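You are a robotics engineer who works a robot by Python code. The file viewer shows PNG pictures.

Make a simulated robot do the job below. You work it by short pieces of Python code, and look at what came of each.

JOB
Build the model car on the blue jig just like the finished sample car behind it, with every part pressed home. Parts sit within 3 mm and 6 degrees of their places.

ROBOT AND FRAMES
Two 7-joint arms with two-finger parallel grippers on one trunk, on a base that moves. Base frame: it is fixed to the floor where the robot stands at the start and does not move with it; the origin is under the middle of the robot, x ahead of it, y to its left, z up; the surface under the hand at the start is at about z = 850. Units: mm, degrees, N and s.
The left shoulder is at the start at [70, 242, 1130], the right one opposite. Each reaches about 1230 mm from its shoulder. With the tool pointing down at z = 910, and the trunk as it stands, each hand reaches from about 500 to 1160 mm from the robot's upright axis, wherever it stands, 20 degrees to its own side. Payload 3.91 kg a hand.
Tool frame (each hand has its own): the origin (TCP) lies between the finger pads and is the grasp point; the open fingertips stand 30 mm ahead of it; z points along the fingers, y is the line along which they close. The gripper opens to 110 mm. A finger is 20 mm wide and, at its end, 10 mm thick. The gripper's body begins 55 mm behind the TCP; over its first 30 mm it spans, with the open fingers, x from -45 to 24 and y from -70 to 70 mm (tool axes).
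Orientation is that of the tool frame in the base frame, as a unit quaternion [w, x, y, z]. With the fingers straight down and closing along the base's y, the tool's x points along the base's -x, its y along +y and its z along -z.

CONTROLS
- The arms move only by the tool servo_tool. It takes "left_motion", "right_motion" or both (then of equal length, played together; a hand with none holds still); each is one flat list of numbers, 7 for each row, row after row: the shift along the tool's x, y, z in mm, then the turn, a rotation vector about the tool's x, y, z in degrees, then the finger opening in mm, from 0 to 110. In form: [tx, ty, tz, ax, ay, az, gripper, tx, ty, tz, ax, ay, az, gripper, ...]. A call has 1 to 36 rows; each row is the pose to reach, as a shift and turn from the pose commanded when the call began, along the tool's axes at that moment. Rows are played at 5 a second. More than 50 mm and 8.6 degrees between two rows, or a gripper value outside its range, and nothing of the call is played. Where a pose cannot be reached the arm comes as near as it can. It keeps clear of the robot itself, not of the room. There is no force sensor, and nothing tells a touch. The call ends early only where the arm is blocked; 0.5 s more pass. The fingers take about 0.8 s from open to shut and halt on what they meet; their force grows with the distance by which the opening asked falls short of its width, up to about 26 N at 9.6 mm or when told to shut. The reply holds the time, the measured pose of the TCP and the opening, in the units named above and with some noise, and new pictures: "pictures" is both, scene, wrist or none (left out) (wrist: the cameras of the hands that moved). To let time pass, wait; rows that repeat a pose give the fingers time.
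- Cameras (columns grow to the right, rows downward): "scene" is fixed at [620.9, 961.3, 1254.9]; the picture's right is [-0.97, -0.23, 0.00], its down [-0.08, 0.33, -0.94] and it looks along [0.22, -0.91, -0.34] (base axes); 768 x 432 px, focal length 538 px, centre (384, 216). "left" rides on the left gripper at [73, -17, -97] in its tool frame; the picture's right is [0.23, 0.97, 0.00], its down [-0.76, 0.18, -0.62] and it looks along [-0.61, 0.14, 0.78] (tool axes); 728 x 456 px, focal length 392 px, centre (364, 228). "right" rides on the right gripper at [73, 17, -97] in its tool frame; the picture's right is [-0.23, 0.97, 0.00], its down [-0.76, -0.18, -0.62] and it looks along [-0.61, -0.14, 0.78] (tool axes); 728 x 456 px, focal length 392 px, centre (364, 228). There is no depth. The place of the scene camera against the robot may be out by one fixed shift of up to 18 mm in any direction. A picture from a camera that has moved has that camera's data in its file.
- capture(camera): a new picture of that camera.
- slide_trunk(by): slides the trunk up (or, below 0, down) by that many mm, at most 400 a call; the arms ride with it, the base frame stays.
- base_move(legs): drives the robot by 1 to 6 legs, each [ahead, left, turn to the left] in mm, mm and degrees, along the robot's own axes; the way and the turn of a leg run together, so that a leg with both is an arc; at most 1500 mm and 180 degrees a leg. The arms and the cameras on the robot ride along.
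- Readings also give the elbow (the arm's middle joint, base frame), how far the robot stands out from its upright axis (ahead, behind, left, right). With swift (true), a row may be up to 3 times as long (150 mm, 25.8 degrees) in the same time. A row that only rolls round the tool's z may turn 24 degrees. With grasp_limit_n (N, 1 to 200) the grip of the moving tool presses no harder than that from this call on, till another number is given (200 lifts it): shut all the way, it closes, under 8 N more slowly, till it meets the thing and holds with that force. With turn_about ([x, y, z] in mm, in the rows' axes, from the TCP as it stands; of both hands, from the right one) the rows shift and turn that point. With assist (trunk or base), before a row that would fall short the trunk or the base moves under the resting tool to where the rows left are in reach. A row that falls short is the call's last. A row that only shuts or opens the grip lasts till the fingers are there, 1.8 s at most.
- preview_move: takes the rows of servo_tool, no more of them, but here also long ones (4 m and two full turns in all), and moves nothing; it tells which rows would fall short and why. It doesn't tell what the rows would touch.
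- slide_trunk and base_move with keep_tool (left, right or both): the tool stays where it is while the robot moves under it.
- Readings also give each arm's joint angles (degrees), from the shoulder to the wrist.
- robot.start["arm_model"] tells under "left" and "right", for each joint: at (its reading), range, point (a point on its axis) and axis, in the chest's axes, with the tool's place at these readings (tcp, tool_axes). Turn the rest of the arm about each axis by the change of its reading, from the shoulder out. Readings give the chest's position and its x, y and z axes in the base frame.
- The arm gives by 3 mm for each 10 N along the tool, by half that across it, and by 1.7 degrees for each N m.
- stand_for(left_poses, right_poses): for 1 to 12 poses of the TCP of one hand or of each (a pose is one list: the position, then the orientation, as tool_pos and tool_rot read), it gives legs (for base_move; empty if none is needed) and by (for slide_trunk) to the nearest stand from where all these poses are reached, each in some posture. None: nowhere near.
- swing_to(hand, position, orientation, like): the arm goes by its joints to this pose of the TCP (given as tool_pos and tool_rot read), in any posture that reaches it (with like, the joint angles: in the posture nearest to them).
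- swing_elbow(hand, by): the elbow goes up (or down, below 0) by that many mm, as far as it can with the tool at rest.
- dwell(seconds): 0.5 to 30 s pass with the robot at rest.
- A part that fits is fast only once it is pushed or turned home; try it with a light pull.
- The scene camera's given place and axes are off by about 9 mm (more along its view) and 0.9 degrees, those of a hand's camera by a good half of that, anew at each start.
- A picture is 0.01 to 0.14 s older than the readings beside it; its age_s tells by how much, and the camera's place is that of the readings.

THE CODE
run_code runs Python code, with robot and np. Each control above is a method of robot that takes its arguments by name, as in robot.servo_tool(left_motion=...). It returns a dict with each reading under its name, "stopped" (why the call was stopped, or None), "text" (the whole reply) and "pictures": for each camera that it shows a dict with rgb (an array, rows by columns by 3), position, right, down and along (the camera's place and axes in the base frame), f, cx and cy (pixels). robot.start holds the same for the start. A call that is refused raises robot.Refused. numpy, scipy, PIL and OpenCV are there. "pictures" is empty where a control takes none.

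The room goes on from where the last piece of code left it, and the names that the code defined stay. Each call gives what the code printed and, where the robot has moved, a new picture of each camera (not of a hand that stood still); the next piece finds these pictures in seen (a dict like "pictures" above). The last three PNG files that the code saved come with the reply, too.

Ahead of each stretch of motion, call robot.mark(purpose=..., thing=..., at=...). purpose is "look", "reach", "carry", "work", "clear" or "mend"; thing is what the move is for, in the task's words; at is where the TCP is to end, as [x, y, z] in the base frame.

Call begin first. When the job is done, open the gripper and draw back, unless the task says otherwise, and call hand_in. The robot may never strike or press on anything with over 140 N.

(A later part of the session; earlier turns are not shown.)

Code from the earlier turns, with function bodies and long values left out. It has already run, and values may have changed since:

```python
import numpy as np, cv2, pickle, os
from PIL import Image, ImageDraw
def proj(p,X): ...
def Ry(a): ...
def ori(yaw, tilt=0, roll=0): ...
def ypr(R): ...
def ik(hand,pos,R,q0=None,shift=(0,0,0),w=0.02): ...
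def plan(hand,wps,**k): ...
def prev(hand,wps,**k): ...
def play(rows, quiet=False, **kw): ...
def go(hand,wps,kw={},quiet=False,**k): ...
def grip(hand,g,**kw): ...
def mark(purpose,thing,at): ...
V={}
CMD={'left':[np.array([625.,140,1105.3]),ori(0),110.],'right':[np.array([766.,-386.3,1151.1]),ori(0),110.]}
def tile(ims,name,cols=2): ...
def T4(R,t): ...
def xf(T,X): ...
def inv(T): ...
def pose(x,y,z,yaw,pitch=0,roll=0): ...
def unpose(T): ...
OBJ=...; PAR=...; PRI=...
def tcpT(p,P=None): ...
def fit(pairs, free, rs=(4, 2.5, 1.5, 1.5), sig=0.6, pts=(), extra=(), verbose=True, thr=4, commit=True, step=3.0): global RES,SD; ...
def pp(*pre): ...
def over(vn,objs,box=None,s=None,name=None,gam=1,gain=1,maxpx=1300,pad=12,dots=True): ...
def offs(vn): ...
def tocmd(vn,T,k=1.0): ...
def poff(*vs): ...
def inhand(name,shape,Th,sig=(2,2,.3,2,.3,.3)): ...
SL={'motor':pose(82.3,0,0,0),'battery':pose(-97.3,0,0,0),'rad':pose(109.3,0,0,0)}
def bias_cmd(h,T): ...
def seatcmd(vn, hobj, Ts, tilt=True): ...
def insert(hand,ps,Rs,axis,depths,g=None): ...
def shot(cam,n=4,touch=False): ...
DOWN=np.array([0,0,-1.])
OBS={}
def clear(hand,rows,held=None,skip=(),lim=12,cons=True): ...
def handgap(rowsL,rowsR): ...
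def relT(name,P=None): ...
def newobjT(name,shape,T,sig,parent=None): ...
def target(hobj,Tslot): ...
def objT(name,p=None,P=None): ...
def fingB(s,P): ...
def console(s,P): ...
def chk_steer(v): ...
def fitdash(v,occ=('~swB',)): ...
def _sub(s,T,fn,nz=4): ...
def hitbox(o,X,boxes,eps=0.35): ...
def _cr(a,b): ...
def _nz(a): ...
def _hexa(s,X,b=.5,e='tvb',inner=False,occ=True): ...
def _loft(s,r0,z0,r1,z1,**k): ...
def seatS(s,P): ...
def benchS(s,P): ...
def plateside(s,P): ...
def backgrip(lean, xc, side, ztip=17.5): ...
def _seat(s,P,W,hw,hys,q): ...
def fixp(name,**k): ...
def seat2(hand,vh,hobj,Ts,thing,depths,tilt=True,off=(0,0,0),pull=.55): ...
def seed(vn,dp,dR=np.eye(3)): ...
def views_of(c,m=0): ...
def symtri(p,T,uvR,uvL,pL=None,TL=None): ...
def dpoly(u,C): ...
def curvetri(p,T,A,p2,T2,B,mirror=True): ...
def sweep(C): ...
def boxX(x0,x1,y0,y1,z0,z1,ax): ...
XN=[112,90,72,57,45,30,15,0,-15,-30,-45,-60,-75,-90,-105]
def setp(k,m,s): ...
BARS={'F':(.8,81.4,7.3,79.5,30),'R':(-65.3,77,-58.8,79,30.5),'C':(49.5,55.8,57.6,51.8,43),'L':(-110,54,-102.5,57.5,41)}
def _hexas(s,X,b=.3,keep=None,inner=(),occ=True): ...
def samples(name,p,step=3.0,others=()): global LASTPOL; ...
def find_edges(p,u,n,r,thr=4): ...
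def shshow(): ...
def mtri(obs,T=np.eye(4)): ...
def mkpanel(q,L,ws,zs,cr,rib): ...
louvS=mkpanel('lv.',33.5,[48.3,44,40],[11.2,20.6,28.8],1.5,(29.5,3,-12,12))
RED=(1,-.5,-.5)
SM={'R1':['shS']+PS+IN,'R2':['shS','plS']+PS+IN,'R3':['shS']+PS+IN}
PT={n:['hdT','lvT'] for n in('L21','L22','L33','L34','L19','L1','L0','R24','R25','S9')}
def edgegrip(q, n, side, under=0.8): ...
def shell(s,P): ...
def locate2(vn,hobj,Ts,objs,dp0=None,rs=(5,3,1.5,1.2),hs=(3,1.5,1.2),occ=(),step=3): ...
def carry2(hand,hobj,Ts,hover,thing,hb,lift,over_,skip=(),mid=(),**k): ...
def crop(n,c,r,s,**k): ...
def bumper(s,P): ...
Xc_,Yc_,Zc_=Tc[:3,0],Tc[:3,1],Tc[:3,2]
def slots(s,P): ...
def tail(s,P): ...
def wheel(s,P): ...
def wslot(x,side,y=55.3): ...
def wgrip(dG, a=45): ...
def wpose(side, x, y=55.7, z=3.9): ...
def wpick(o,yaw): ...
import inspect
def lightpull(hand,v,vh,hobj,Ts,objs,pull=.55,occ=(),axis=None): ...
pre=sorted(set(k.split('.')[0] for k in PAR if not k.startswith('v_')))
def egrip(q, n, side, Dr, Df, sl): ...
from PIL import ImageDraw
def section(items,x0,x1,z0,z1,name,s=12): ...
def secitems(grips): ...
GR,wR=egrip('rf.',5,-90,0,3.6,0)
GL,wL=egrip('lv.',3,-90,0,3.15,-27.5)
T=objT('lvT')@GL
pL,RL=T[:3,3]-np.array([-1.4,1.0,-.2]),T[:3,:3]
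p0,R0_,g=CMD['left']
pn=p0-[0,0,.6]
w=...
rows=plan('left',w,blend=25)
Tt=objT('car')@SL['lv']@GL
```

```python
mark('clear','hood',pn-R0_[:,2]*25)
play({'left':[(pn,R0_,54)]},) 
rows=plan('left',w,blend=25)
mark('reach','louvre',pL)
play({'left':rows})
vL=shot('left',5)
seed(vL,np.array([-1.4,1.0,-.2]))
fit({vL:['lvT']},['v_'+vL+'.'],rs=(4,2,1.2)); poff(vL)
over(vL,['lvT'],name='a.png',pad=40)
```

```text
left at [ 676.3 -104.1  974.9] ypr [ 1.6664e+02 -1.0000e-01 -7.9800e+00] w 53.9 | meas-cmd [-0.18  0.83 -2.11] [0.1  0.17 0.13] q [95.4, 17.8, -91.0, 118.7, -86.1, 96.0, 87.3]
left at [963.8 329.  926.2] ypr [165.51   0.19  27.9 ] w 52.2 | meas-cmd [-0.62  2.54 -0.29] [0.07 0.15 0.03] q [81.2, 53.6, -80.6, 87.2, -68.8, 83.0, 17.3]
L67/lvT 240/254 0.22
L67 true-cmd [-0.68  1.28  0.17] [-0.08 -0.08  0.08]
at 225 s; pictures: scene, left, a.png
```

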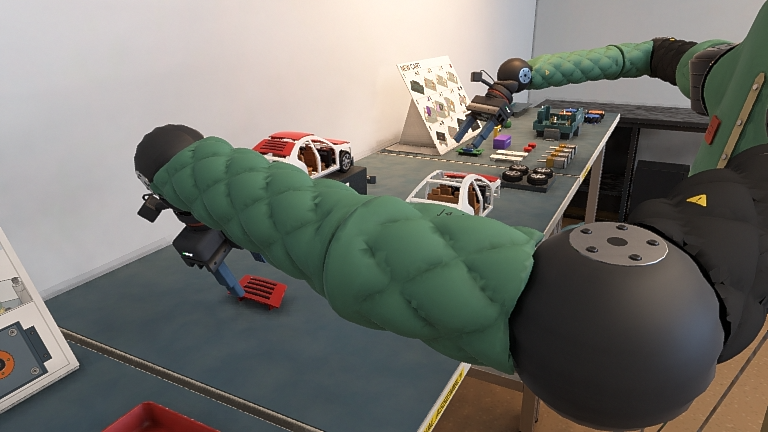

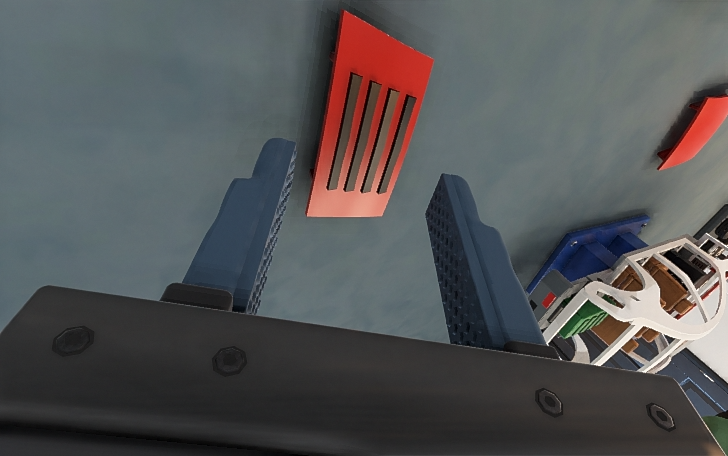

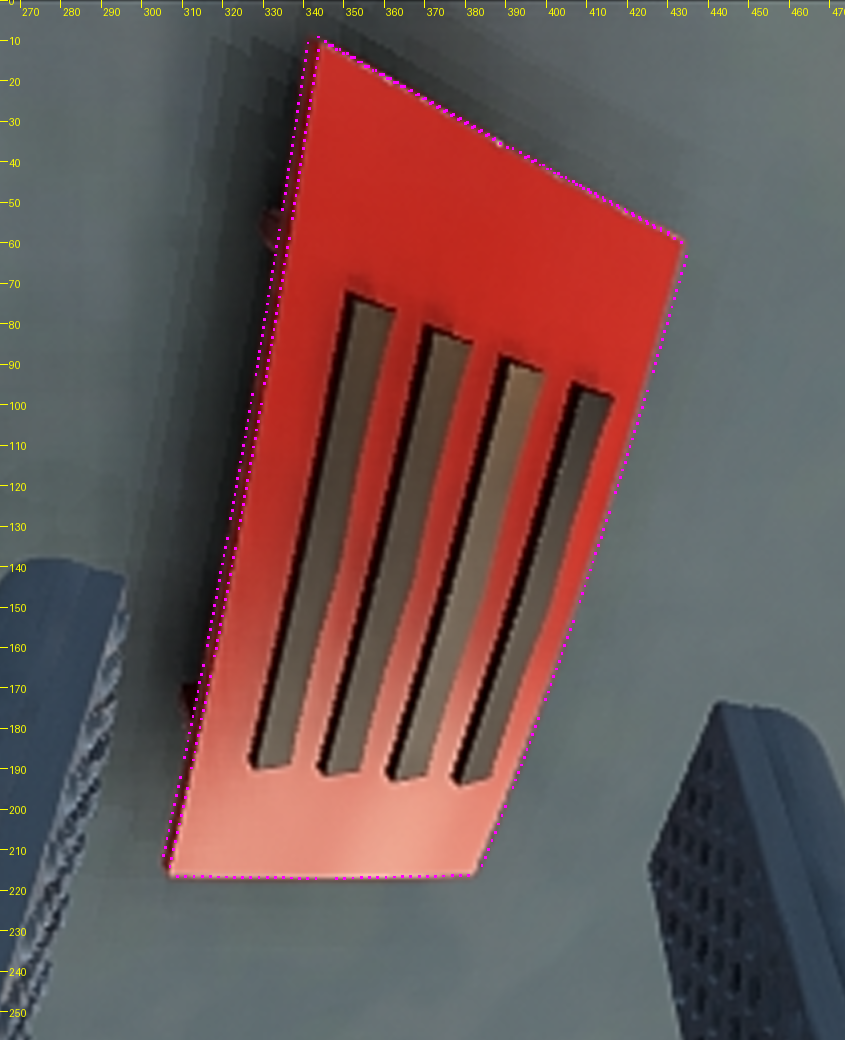

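```python
PT2=dict(PT); PT2['L60']=['hdT','lvT']; PT2['L61']=['hdT','lvT']; PT2[vL]=['lvT']
allv=dict(PT2); allv.update(SM)
shl=[k for k in PAR if k[:3]=='lv.' and k[3] in 'Lwzc']
fit(allv,['lvT.','lvS.']+shl+['v_%s.'%v for v in PT2],rs=(2.2,1.8,1.5,1.2))
pp('lv.','lvT.','lvS.'); poff(vL)
over(vL,['lvT'],name='a.png',pad=10); over('L34',['lvT'],name='b.png'); over('L60',['lvT'],name='c.png')
```

```text
L21/hdT 251/251 0.23 | L21/lvT 123/123 0.18 | L22/hdT 213/263 0.11 | L22/lvT 131/131 0.17 | L33/hdT 104/104 0.14 | L33/lvT 179/185 0.16 | L34/hdT 60/60 0.12 | L34/lvT 156/160 0.20 | L19/hdT 39/39 0.15 | L19/lvT 127/127 0.25 | L1/hdT 76/76 0.18 | L1/lvT 50/51 0.26 | L0/hdT 30/35 0.13 | L0/lvT 18/27 0.27 | R24/hdT 125/138 0.14 | R24/lvT 62/66 0.25 | R25/hdT 169/169 0.15 | R25/lvT 132/132 0.32 | S9/hdT 45/50 0.51 | S9/lvT 35/38 0.49 | L59/hdT 187/190 0.11 | L59/lvT 127/136 0.13 | L60/hdT 261/276 0.12 | L60/lvT 167/170 0.13 | L61/hdT 259/280 0.11 | L61/lvT 166/167 0.13 | L67/lvT 247/252 0.18 | R1/shS 492/577 0.19 | R1/hdS 150/165 0.27 | R1/lvS 44/44 0.34 | R1/rfS 82/99 0.16 | R2/shS 554/642 0.19 | R2/plS 42/42 0.05 | R2/hdS 95/100 0.20 | R2/lvS 49/57 0.22 | R2/rfS 110/110 0.19 | R3/shS 399/422 0.15 | R3/hdS 203/210 0.23 | R3/lvS 66/67 0.14 | R3/rfS 101/104 0.13
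lv. L=33.45(0.05) t=2.40(0.00) c0=1.85(0.08) c1=1.79(0.07) bf=-0.13(0.00) br=0.01(0.00) w0=47.90(0.06) z0=12.15(0.13) w1=43.14(0.05) z1=21.41(0.14) w2=38.98(0.06) z2=28.97(0.13) ry=29.50(0.00) rt=3.00(0.00) r0=-12.00(0.00) r1=12.00(0.00)
lvT. x=955.57(0.06) y=299.15(0.07) z=849.48(0.10) a=-104.53(0.04) b=-0.26(0.16) c=-0.02(0.04)
lvS. x=-86.26(0.11) y=0.00(0.05) z=50.86(0.15) a=0.00(0.02) b=-0.00(0.02) c=0.00(0.02)
L67 true-cmd [-1.26  0.93 -0.57] [-0.04 -0.12  0.02]
at 225 s; pictures: a.png, b.png, c.png
```

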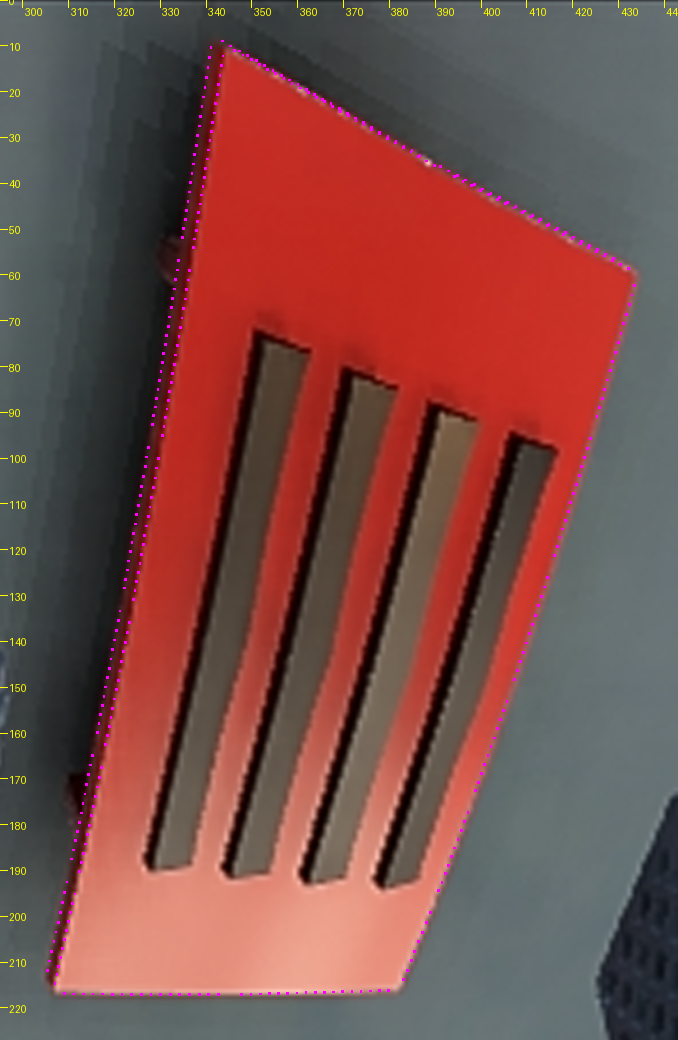

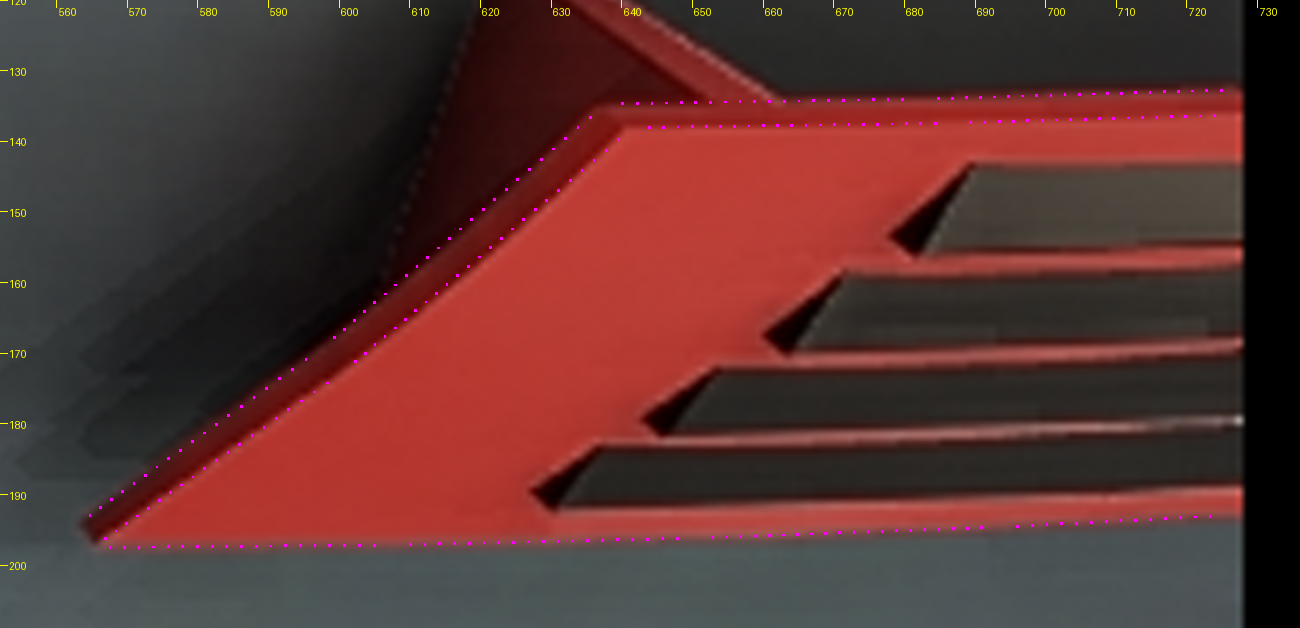

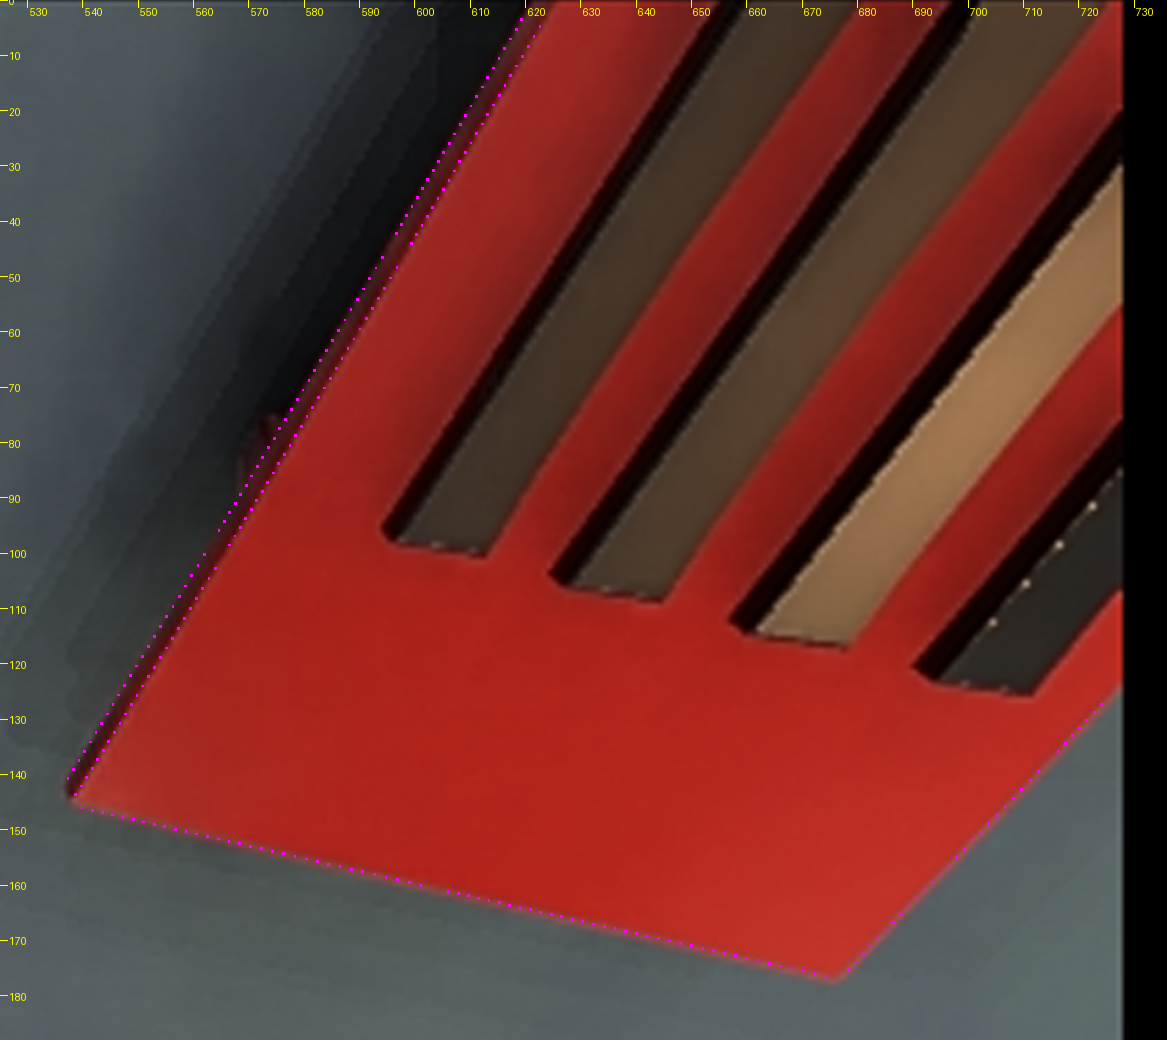

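```python
SL['lv']=pose(-86.26,0,50.8,0)
GL,wL=egrip('lv.',3,-90,0,3.1,-27.5)
T=objT('lvT')@GL; p,R=tocmd(vL,T)
mark('reach','louvre',p)
go('left',[(p-R[:,2]*12,R,46,25),(p,R,44,10)],blend=5)
v0=shot('left',5); seed(v0,*offs(vL)); fit({v0:['lvT']},['v_'+v0+'.'],rs=(3,2,1.2)); poff(v0)
Th=inv(tcpT(V[v0]))@objT('lvT'); print('err',np.round(unpose(inv(GL)@inv(Th)),2))
over(v0,['lvT'],name='a.png',pad=40)
```

```text
tip beyond corners (rear top, rear bottom, front top, front bottom) [3.68 1.56 3.1  0.97] w 38.51
left at [958.6 313.6 894.5] ypr [1.6554e+02 1.3000e-01 2.7530e+01] w 43.7 | meas-cmd [-1.49  2.82 -1.22] [ 0.21 -0.07  0.1 ] q [79.3, 53.0, -81.2, 88.3, -70.5, 80.6, 18.0]
L68/lvT 288/295 0.19
L68 true-cmd [-1.21  0.98 -1.02] [ 0.15 -0.23  0.04]
err [ 0.04 -0.27  0.37  0.02  0.06  0.21]
at 227 s; pictures: scene, left, a.png
```

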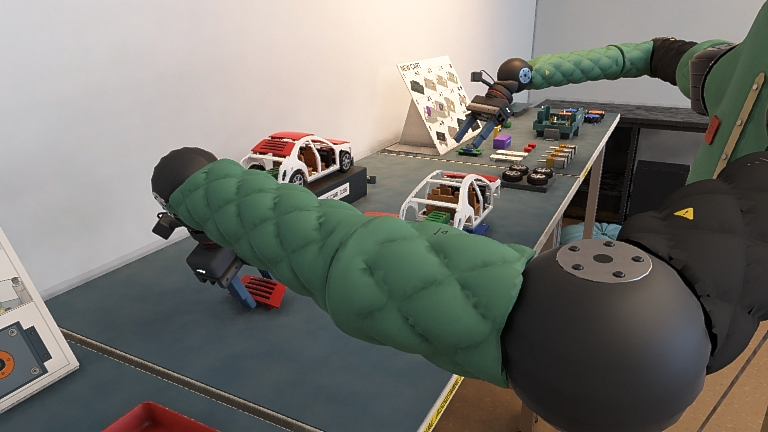

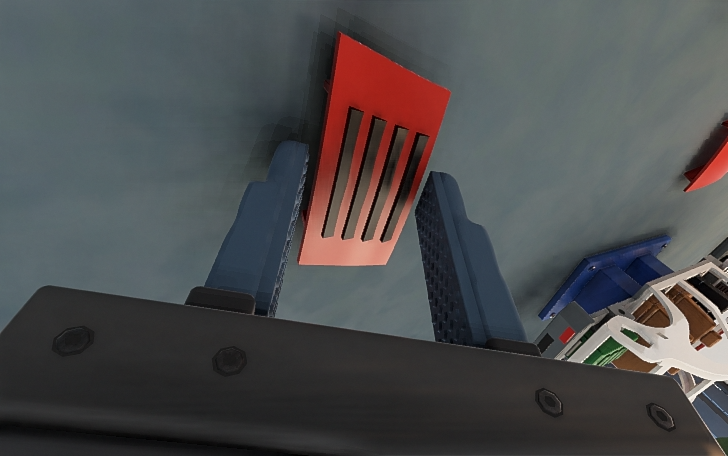

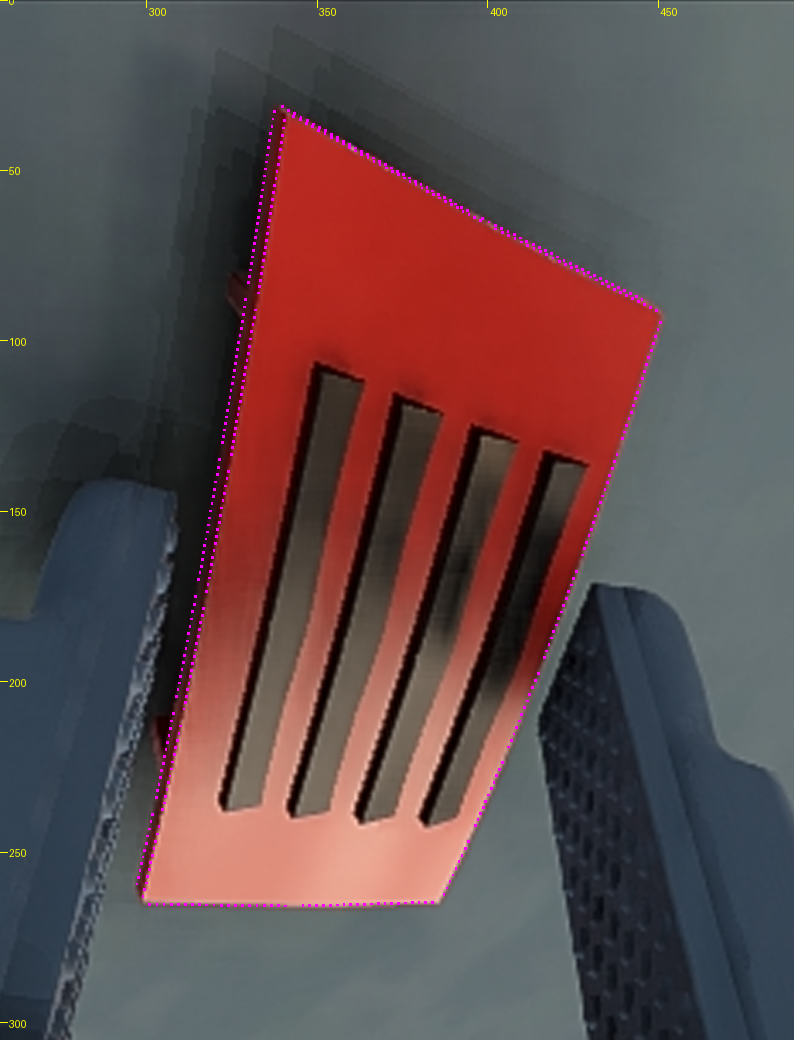

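```python
grip('left',0,grasp_limit_n=16); v=shot('left',5)
Th=inv(tcpT(V[v0]))@objT('lvT'); print('before',np.round(unpose(Th),2))
c=xf(Th,np.array([0,0,22.])); c0=xf(inv(GL),np.array([0,0,22.])); Th[1,3]+=c0[1]-c[1]
inhand('lvH',louvS,Th,(.5,.7,.4,.5,1,.5)); OBJ['lvH']['pol']=RED; OBJ['lvH']['fat']=0
fit({v:['lvH']},['lvH.'],rs=(2,1.5,1.2)); pp('lvH.')
print('err',np.round(unpose(inv(GL)@inv(relT('lvH'))),2))
over(v,['lvH'],name='a.png',pad=30)
```

```text
left at [959.  313.5 894.7] ypr [165.51   0.25  27.43] w 37.7 | meas-cmd [-1.09  2.72 -1.02] [0.34 0.02 0.07] q [79.4, 52.9, -81.2, 88.2, -70.5, 80.7, 18.1]
before [-9.0000e-02 -9.3500e+00  4.6120e+01  9.0010e+01 -2.7290e+01  1.7994e+02]
L69/lvH 232/240 0.16
lvH. x=-0.38(0.08) y=-9.57(0.11) z=46.24(0.16) a=89.98(0.08) b=-26.98(0.32) c=179.77(0.13)
err [0.19 0.21 0.3  0.13 0.21 0.52]
at 227 s; pictures: scene, left, a.png
```

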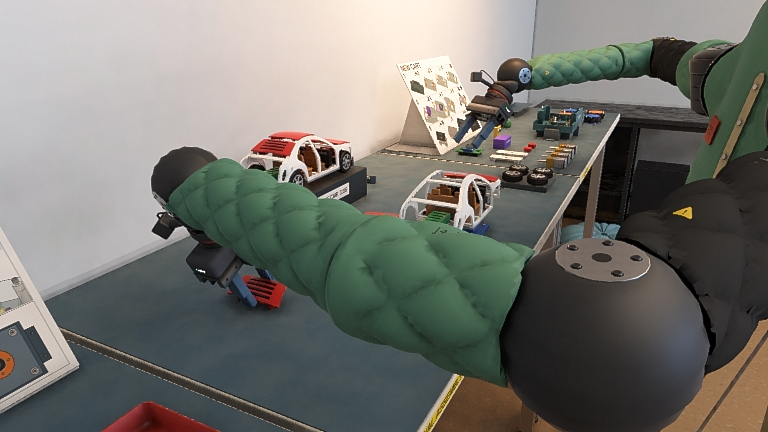

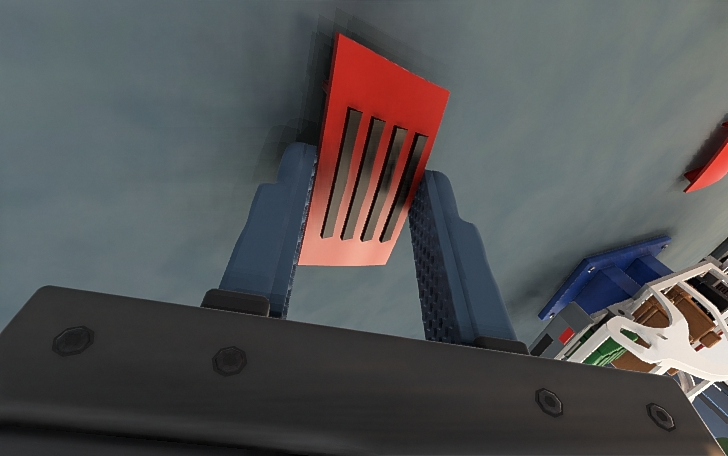

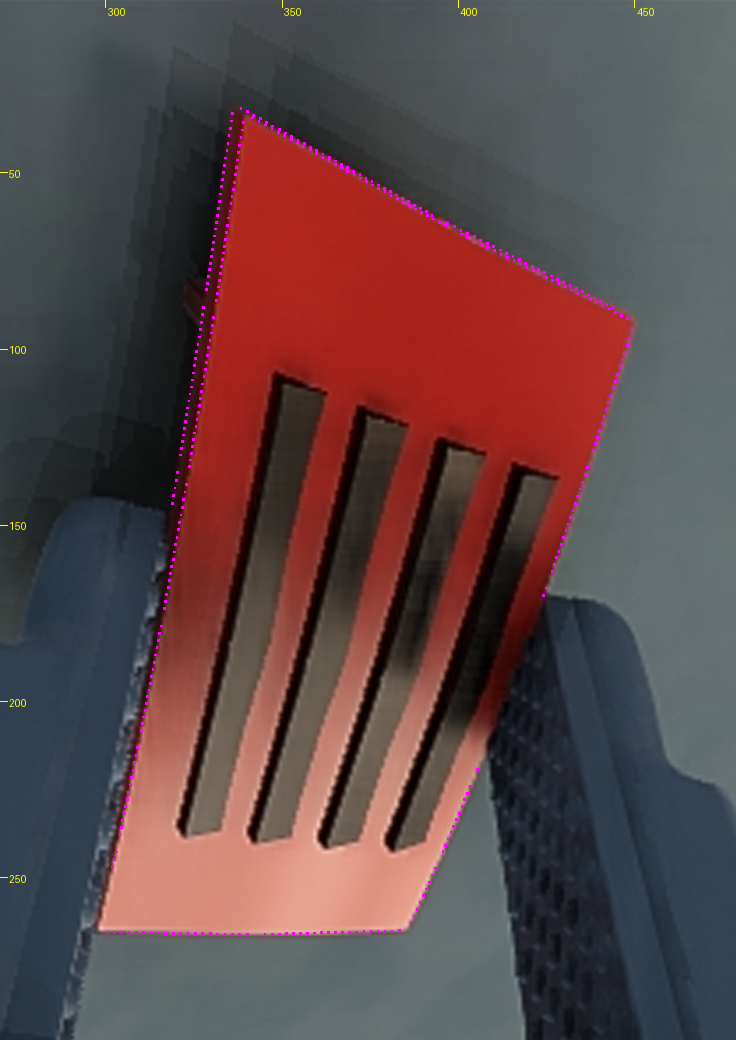

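```python
fixp('lvH',b=(-27.25,.2),z=(46.15,.2))
fit({v:['lvH']},['lvH.'],rs=(1.5,1.2)); pp('lvH.')
for k in 'xyzabc': PRI['lvH.'+k]=(PAR['lvH.'+k],{'x':.5,'y':.2,'z':.25,'a':.5,'b':.3,'c':1}[k])
del OBS['louvre']
LB=(-17,17,-48,48,0,32)
Tt=target('lvH',SL['lv']); pT,RT=bias_cmd('left',Tt)
mid=[(np.array([850,215,1010.]),CMD['left'][1],0)]
vh=carry2('left','lvH',SL['lv'],25,'louvre',LB,[-2,2,45],55,mid=mid,skip=('car',))
```

```text
L69/lvH 233/239 0.15
lvH. x=-0.37(0.07) y=-9.64(0.06) z=46.17(0.11) a=89.97(0.08) b=-27.19(0.17) c=179.81(0.12)
to [724.1  82.5 997.6] [165.9  -0.3  27.2]
(12, 'every row is in reach')
clearance (11 rows): {}
hand gap 409.8
left at [ 722.1   82.3 1021.2] ypr [165.93  -0.45  27.2 ] w 37.7 | meas-cmd [-2.02 -0.22 -1.4 ] [-0.03 -0.1   0.02] q [88.1, 50.3, -80.2, 124.7, -73.4, 73.7, 59.0]
at 230 s; pictures: scene, left
```

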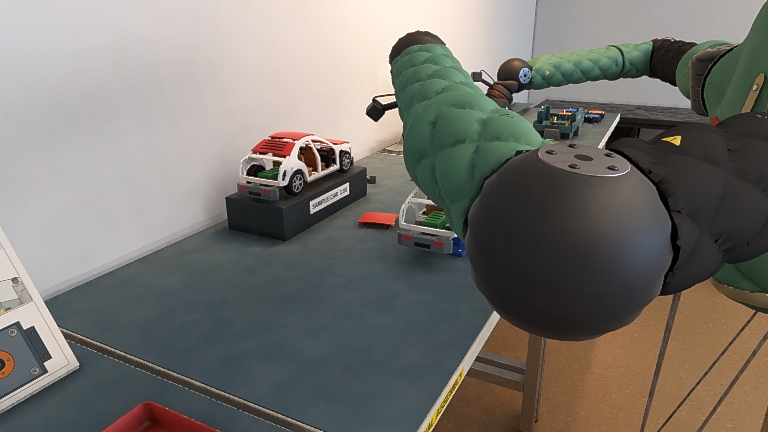

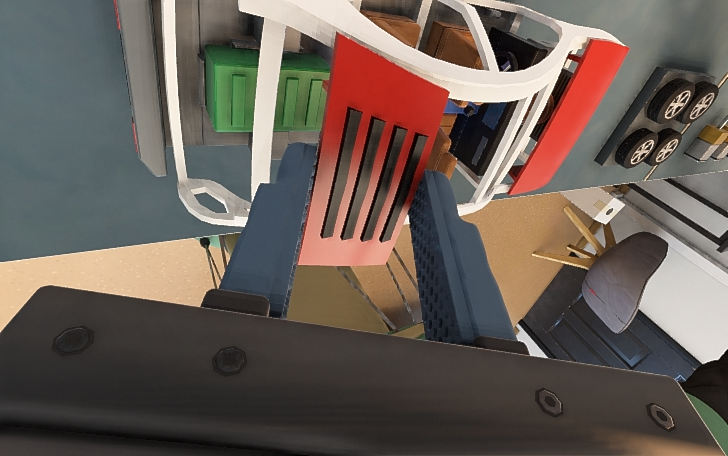

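```python
LO=['shC','btC','tbC','hdC','rbC']
e=locate2(vh,'lvH',SL['lv'],LO,dp0=([-2.2,.3,-1.5],np.eye(3)),occ=['daC','srC','slC','beC'])
over(vh,['lvH']+LO,name='a.png',box=(100,0,640,280))
```

```text
L70/lvH 223/240 0.19
lvH. x=-0.44(0.09) y=-9.59(0.08) z=46.20(0.14) a=89.91(0.09) b=-27.12(0.23) c=179.97(0.15)
L70/shC 374/570 0.33 | L70/btC 75/82 0.43 | L70/tbC 138/150 0.33 | L70/hdC 166/166 0.27 | L70/rbC 79/89 0.30
L70 true-cmd [-1.66 -0.91 -2.49] [ 0.37 -0.43 -0.28]
L70 part in slot frame [ 1.21  0.71 22.7  -0.23  0.4   0.46]
at 230 s; pictures: a.png
```

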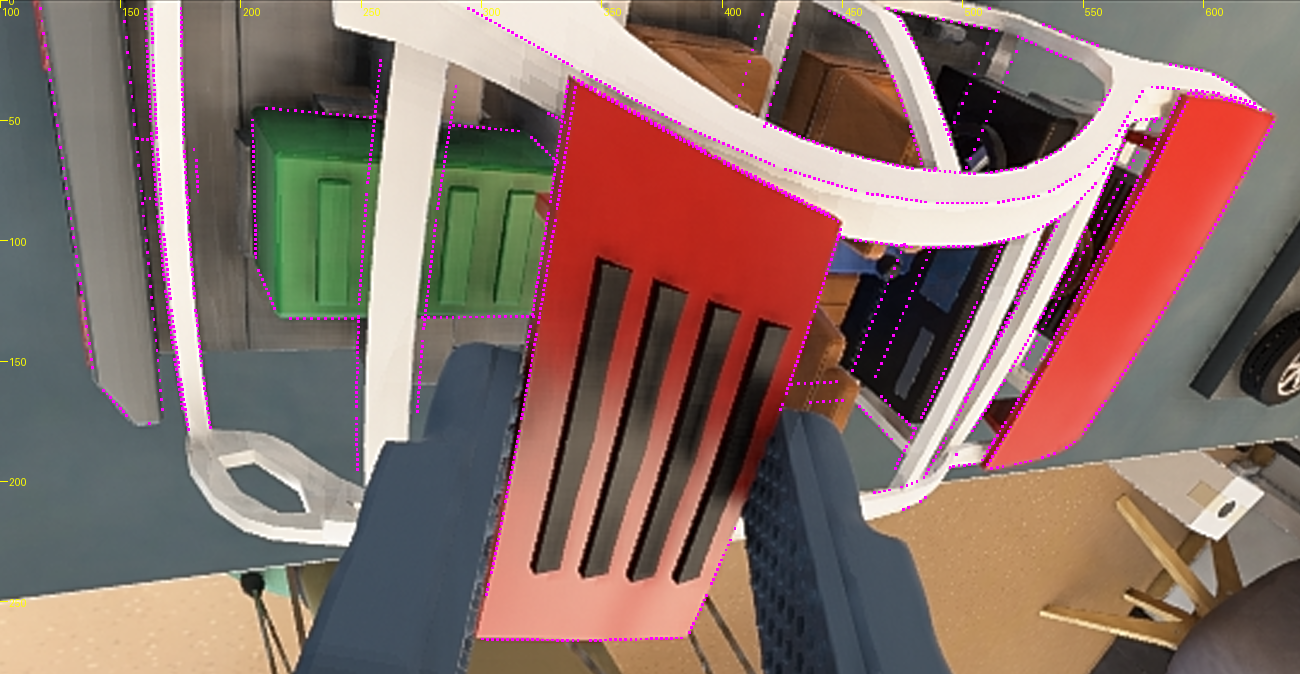

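```python
ps,Rs=seatcmd(vh,'lvH',SL['lv'],tilt=True); print(np.round(ps,2),np.round(ypr(Rs),2))
mark('work','louvre',ps); insert('left',ps,Rs,DOWN,[20,15.5,11,7,4,2.5])
v=shot('left',5,touch=True)
e=locate2(v,'lvH',SL['lv'],LO,dp0=offs(vh),rs=(3,1.5,1.2),occ=['daC','srC','slC','beC'])
over(v,['lvH']+LO,name='a.png',box=(100,0,640,300))
```

```text
[724.16  84.08 999.82] [1.6614e+02 1.2000e-01 2.7600e+01]
left at [722.6  85.2 999.9] ypr [1.6615e+02 8.0000e-02 2.7160e+01] w 37.7 | meas-cmd [-1.56  1.12 -2.42] [ 0.42 -0.14  0.01] q [86.6, 50.7, -80.9, 124.7, -74.6, 72.8, 58.9]
L71/lvH 228/239 0.19
lvH. x=-0.53(0.08) y=-9.61(0.08) z=46.29(0.13) a=89.92(0.08) b=-27.17(0.22) c=179.94(0.14)
L71/shC 381/550 0.32 | L71/btC 54/63 0.21 | L71/tbC 87/170 0.61 | L71/hdC 163/169 0.30 | L71/rbC 82/95 0.52
L71 true-cmd [-1.3  -0.56 -1.69] [ 0.4  -0.49 -0.13]
L71 part in slot frame [-0.44  0.26  3.2   0.15  0.09  0.03]
at 232 s; pictures: scene, left, a.png
```

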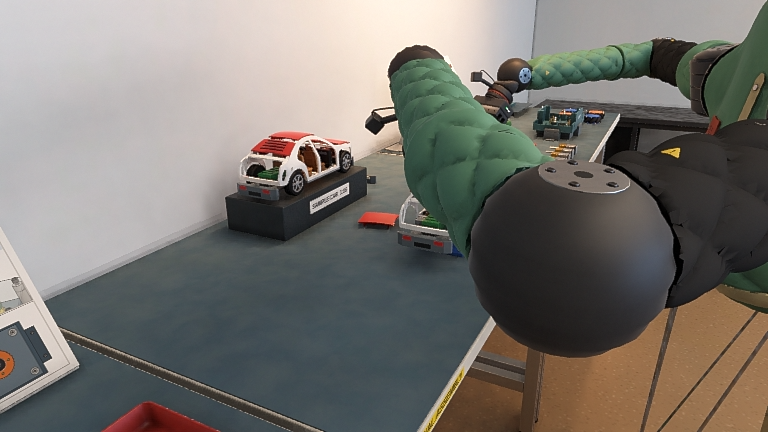

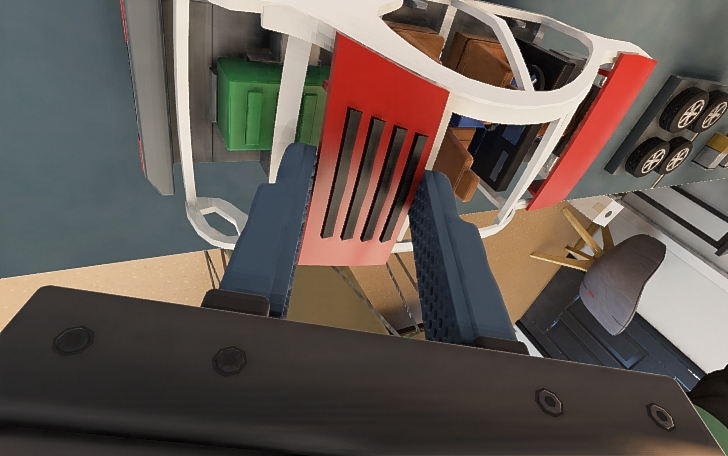

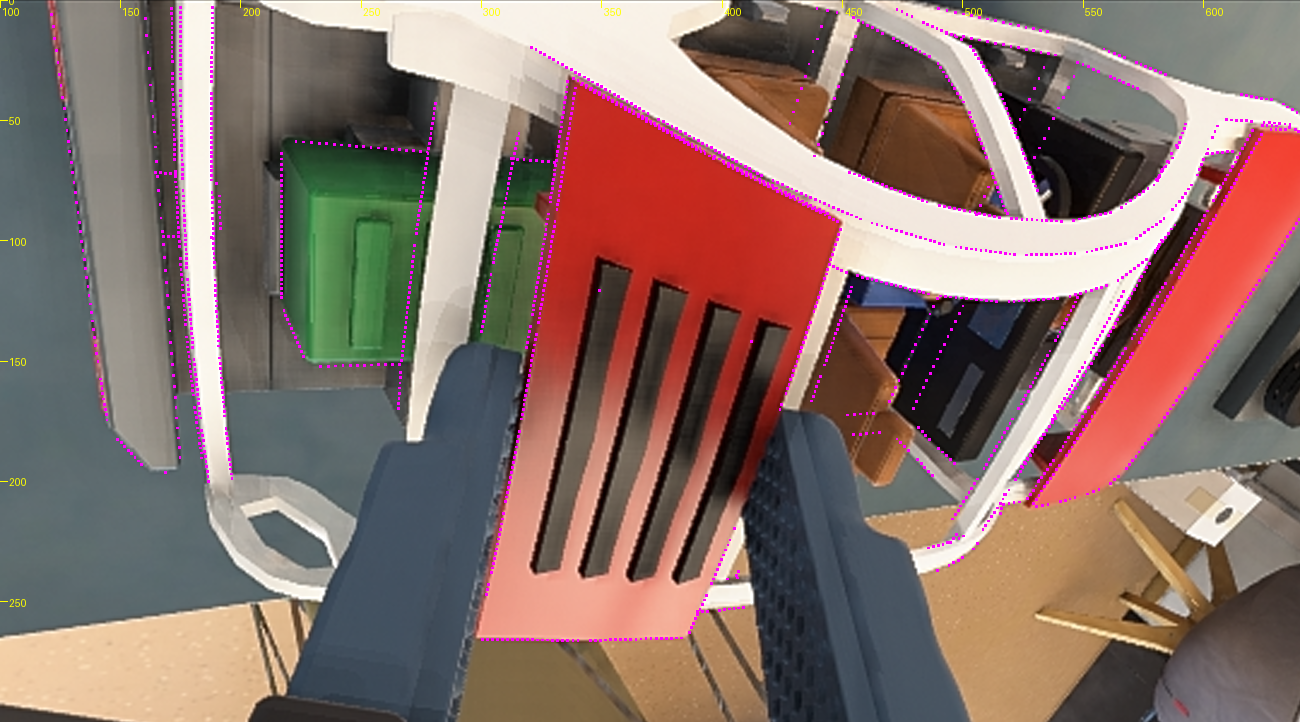

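```python
vh2=v
ps2=ps+Xc_*.2-Yc_*.1-Zc_*.4
dirL=Xc_*.24-Zc_*.97
g=CMD['left'][2]
play({'left':[(ps2+Zc_*.6,Rs,g),(ps2+dirL*1.8,Rs,g),(ps2+dirL*4.2,Rs,g),(ps2+dirL*4.2,Rs,g)]})
v=shot('left',5,touch=True)
e=locate2(v,'lvH',SL['lv'],LO,dp0=(offs(vh2)[0]-dirL*4.2,offs(vh2)[1]),rs=(4,2,1.5,1.2),occ=['daC','srC','slC','beC'])
over(v,['lvH']+LO,name='a.png',box=(100,0,640,300))
```

```text
left at [722.2  84.3 997.9] ypr [ 1.6632e+02 -1.1000e-01  2.7140e+01] w 37.6 | meas-cmd [-1.58  1.37  2.56] [ 0.39 -0.33  0.18] q [86.3, 50.7, -81.0, 124.8, -75.1, 72.6, 58.9]
L72/lvH 227/237 0.16
lvH. x=-0.52(0.08) y=-9.61(0.08) z=46.30(0.13) a=89.91(0.08) b=-27.14(0.22) c=179.98(0.14)
L72/shC 400/556 0.33 | L72/btC 60/63 0.53 | L72/tbC 165/172 0.23 | L72/hdC 164/170 0.28 | L72/rbC 85/95 0.41
L72 true-cmd [-1.56  0.3   2.57] [ 0.68 -0.66 -0.05]
L72 part in slot frame [-0.24 -0.19  0.4   0.23  0.37  0.16]
at 233 s; pictures: scene, left, a.png
```

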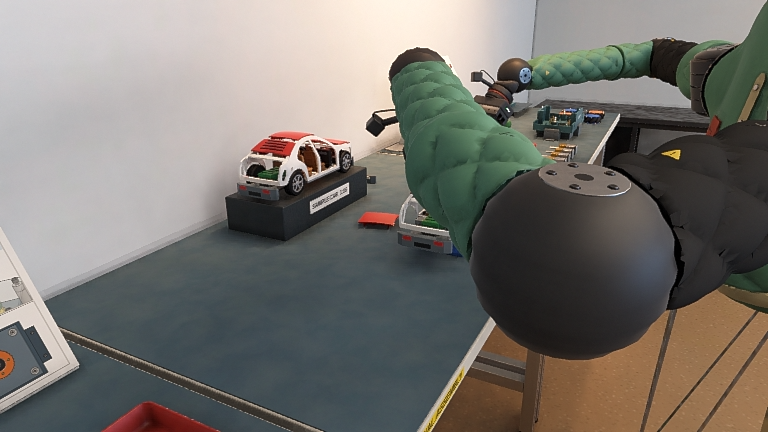

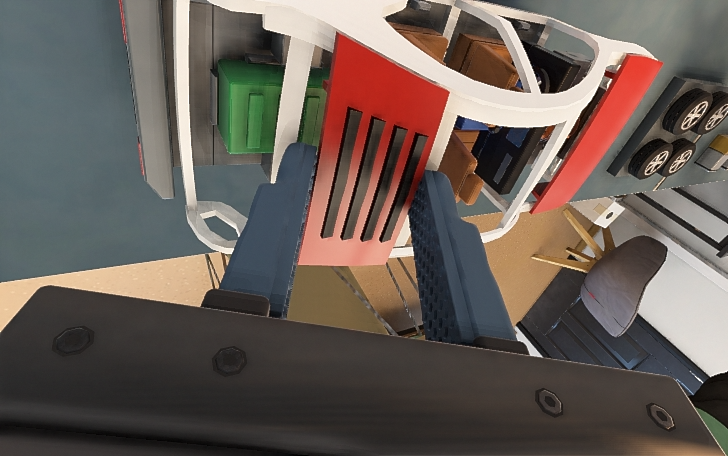

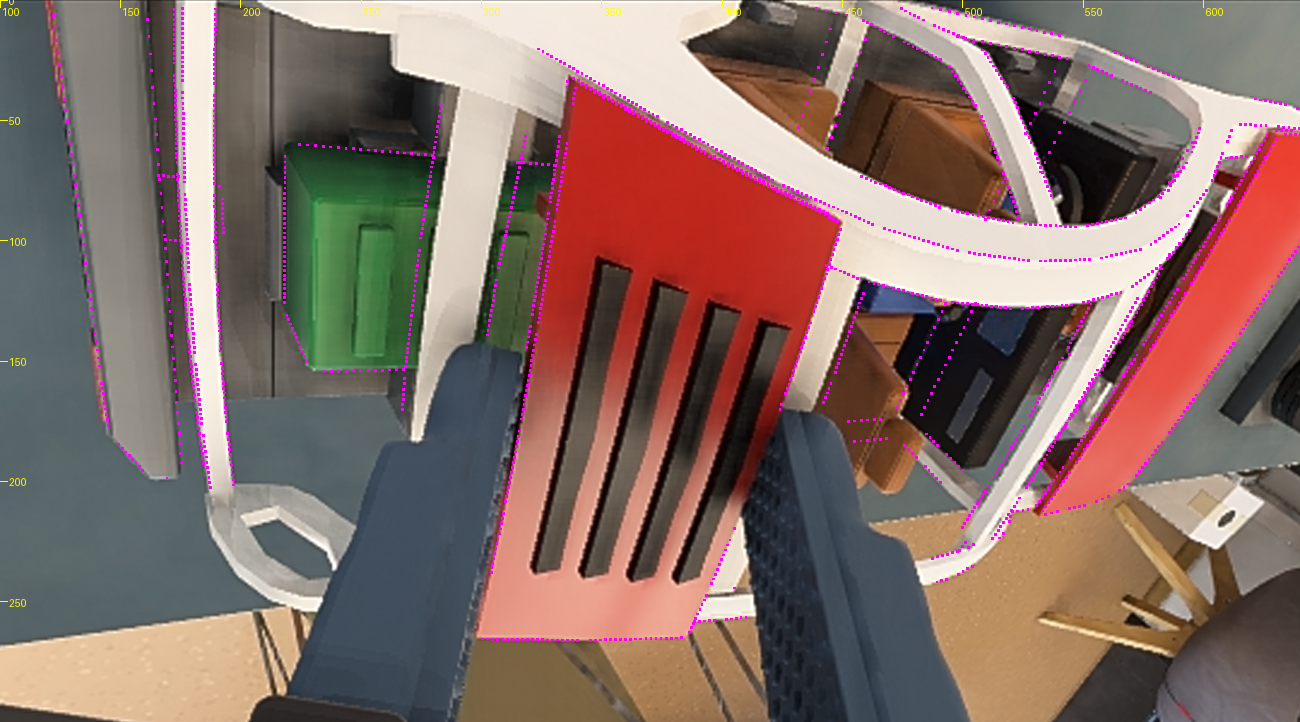

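```python
vP=v
free=(offs(vh)[0]*.35+offs(vh2)[0]*.65)
dv=offs(vP)[0]-free; print(np.round(dv,2))
p0,R0_,g=CMD['left']
play({'left':[(p0+dv*.6,R0_,g),(p0+dv,R0_,g),(p0+dv+Zc_*.6,R0_,g)]})
v=shot('left',5,touch=True)
e=locate2(v,'lvH',SL['lv'],LO,dp0=(free-Zc_*.3,offs(vP)[1]),rs=(3,1.5,1.2),occ=['daC','srC','slC','beC'])
print(np.round(offs(v)[0]-free,2))
a=V[vP]['rgb'].astype(np.float32); b=V[v]['rgb'].astype(np.float32)
import cv2
def shiftof(a,b,box):
    x0,y0,x1,y1=box; A=a[y0:y1,x0:x1].mean(2).astype(np.float32); B=b[y0:y1,x0:x1].mean(2).astype(np.float32)
    W=np.eye(2,3,dtype=np.float32); cc,W=cv2.findTransformECC(A,B,W,cv2.MOTION_TRANSLATION,(3,100,1e-6),None,3); return np.round(W[:,2],2)
for bx in ((200,50,285,165),(455,60,600,200),(340,90,440,250)): print(bx,shiftof(a,b,bx),shiftof(V[vh2]['rgb'].astype(np.float32),a,bx) if bx[0]==340 else '')
```

```text
[-0.13  0.98  4.54]
left at [723.5  84.1 999.3] ypr [1.6627e+02 1.0000e-01 2.7270e+01] w 37.7 | meas-cmd [-0.15  0.19 -1.18] [ 0.31 -0.1   0.13] q [86.4, 50.7, -80.9, 124.8, -74.8, 72.7, 58.9]
L73/lvH 227/239 0.16
lvH. x=-0.52(0.08) y=-9.61(0.08) z=46.29(0.13) a=89.90(0.08) b=-27.12(0.22) c=179.98(0.14)
L73/shC 401/557 0.37 | L73/btC 57/63 0.56 | L73/tbC 161/171 0.29 | L73/hdC 164/170 0.23 | L73/rbC 86/95 0.35
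L73 true-cmd [-1.17 -0.58 -2.01] [ 0.58 -0.44 -0.09]
L73 part in slot frame [-0.28 -0.12  1.01  0.2   0.2  -0.03]
[ 0.26  0.09 -0.04]
(200, 50, 285, 165) [-0.44 -0.72] 
(455, 60, 600, 200) [-1.34 -0.6 ] 
(340, 90, 440, 250) [ 0.03 -0.3 ] [-0.03  0.24]
at 234 s; pictures: scene
```

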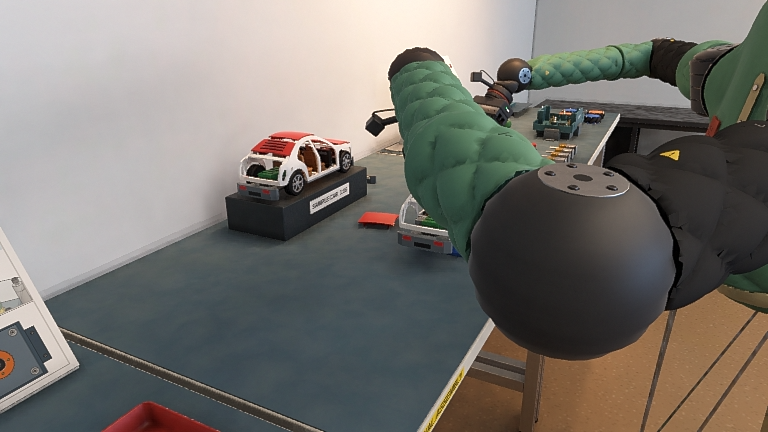

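```python
p0,R0_,g=CMD['left']; dch=objT('car')[:3,:3]@np.array([.887,0,.461])
mark('mend','louvre',p0)
play({'left':[(p0+dch*.6-Zc_*.3,R0_,41),(p0+dch*.9-Zc_*.3,R0_,41)]})
v=shot('left',5,touch=True)
newobjT('lvC',louvS,SL['lv']@pose(0,0,.3,0),(1.5,1,1.5,1,2,2),'car'); OBJ['lvC']['pol']=RED; OBJ['lvC']['fat']=0
seed(v,free,offs(vh2)[1])
OC=['~daC','~srC','~slC','~beC']
fit({v:LO+['~lvC']+OC},['v_'+v+'.'],rs=(3,1.5,1.2)); poff(v)
fit({v:['lvC']},['lvC.'],rs=(3,2,1.5,1.2)); print(np.round(unpose(inv(SL['lv'])@relT('lvC')),2))
print('tool vs GL on part',np.round(unpose(inv(objT('lvC')@GL)@tcpT(V[v])),2))
over(v,['lvC']+LO,name='a.png',box=(230,10,520,290))
```

```text
left at [721.7  83.6 999.6] ypr [166.23   0.23  27.06] w 40.6 | meas-cmd [-1.75  0.46 -1.  ] [ 0.55 -0.01  0.09] q [86.4, 50.6, -80.9, 124.8, -74.8, 72.8, 59.0]
L74/shC 402/560 0.37 | L74/btC 56/62 0.54 | L74/tbC 86/169 0.57 | L74/hdC 165/171 0.26 | L74/rbC 77/96 0.36
L74 true-cmd [-1.49 -0.47 -1.35] [ 0.64 -0.44 -0.1 ]
L74/lvC 282/295 0.16
[ 0.48 -0.37  0.78  0.21 -0.52 -0.11]
tool vs GL on part [ 0.33  1.2  -0.52  0.16  0.06  1.16]
at 234 s; pictures: scene, left, a.png
```

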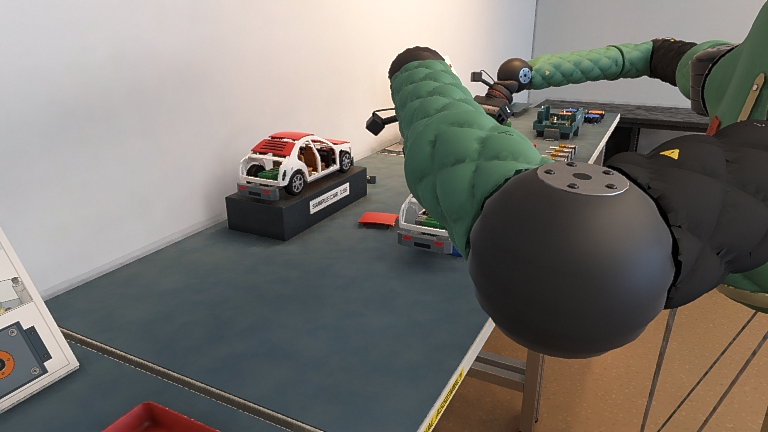

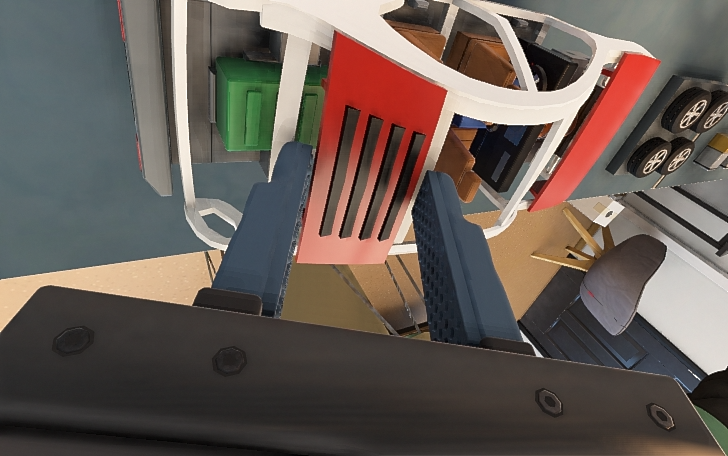

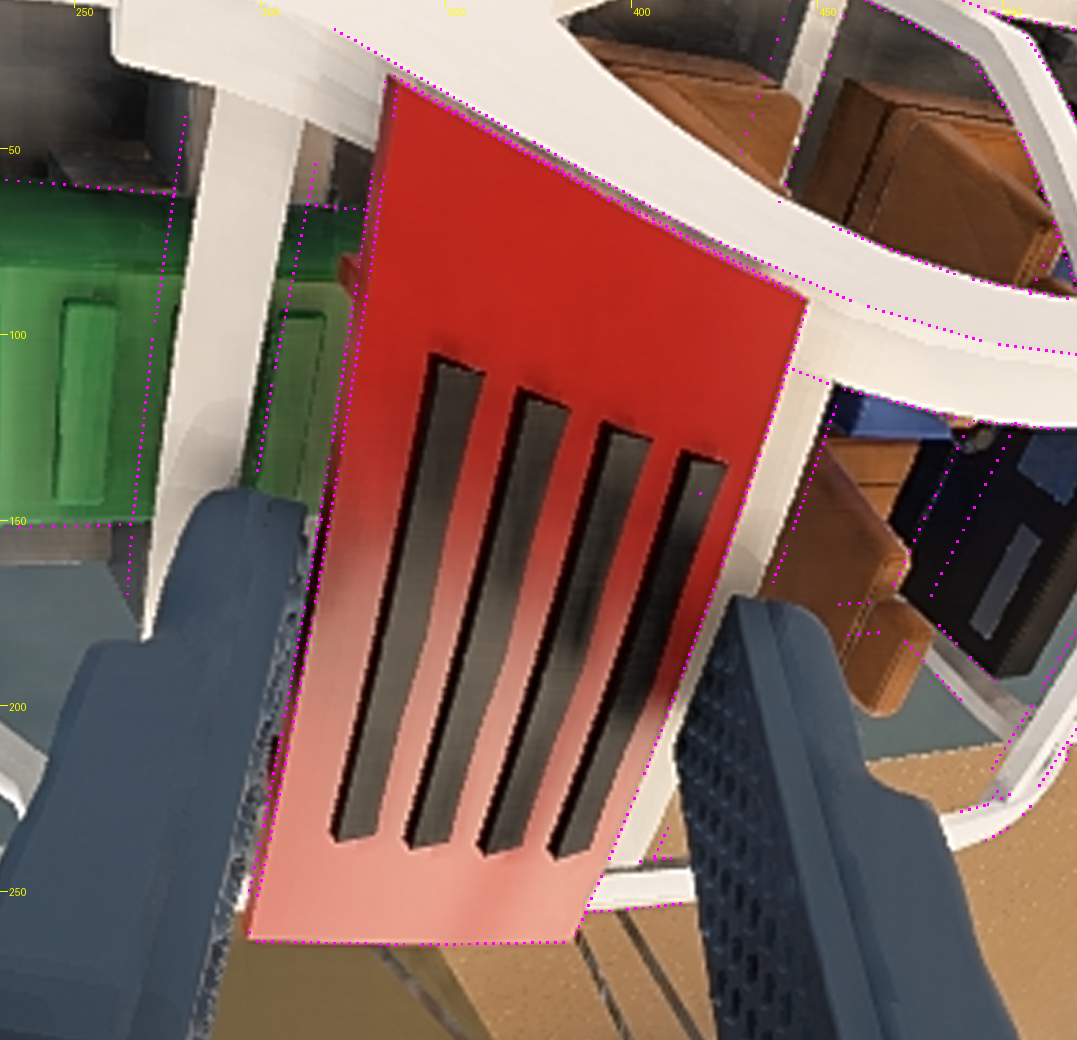

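```python
Tl=objT('lvT')
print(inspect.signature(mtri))
ims=[]
for n in ('L33','L34','L59','L60','L67','L68'):
    c=proj(V[n],xf(Tl,np.array([9,-26,29.]))); c=np.array(c).ravel()[:2]
    ims.append(crop(n,c,26,11))
tile(ims,'a.png',cols=3)
```

```text
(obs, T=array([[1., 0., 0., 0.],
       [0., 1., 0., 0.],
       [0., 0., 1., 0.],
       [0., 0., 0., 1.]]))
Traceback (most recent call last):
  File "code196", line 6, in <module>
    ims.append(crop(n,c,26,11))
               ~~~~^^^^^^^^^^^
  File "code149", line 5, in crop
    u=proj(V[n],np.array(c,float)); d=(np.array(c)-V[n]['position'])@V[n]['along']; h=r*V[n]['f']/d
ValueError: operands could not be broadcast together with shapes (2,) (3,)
at 234 s; pictures: none, as the robot has not moved
```

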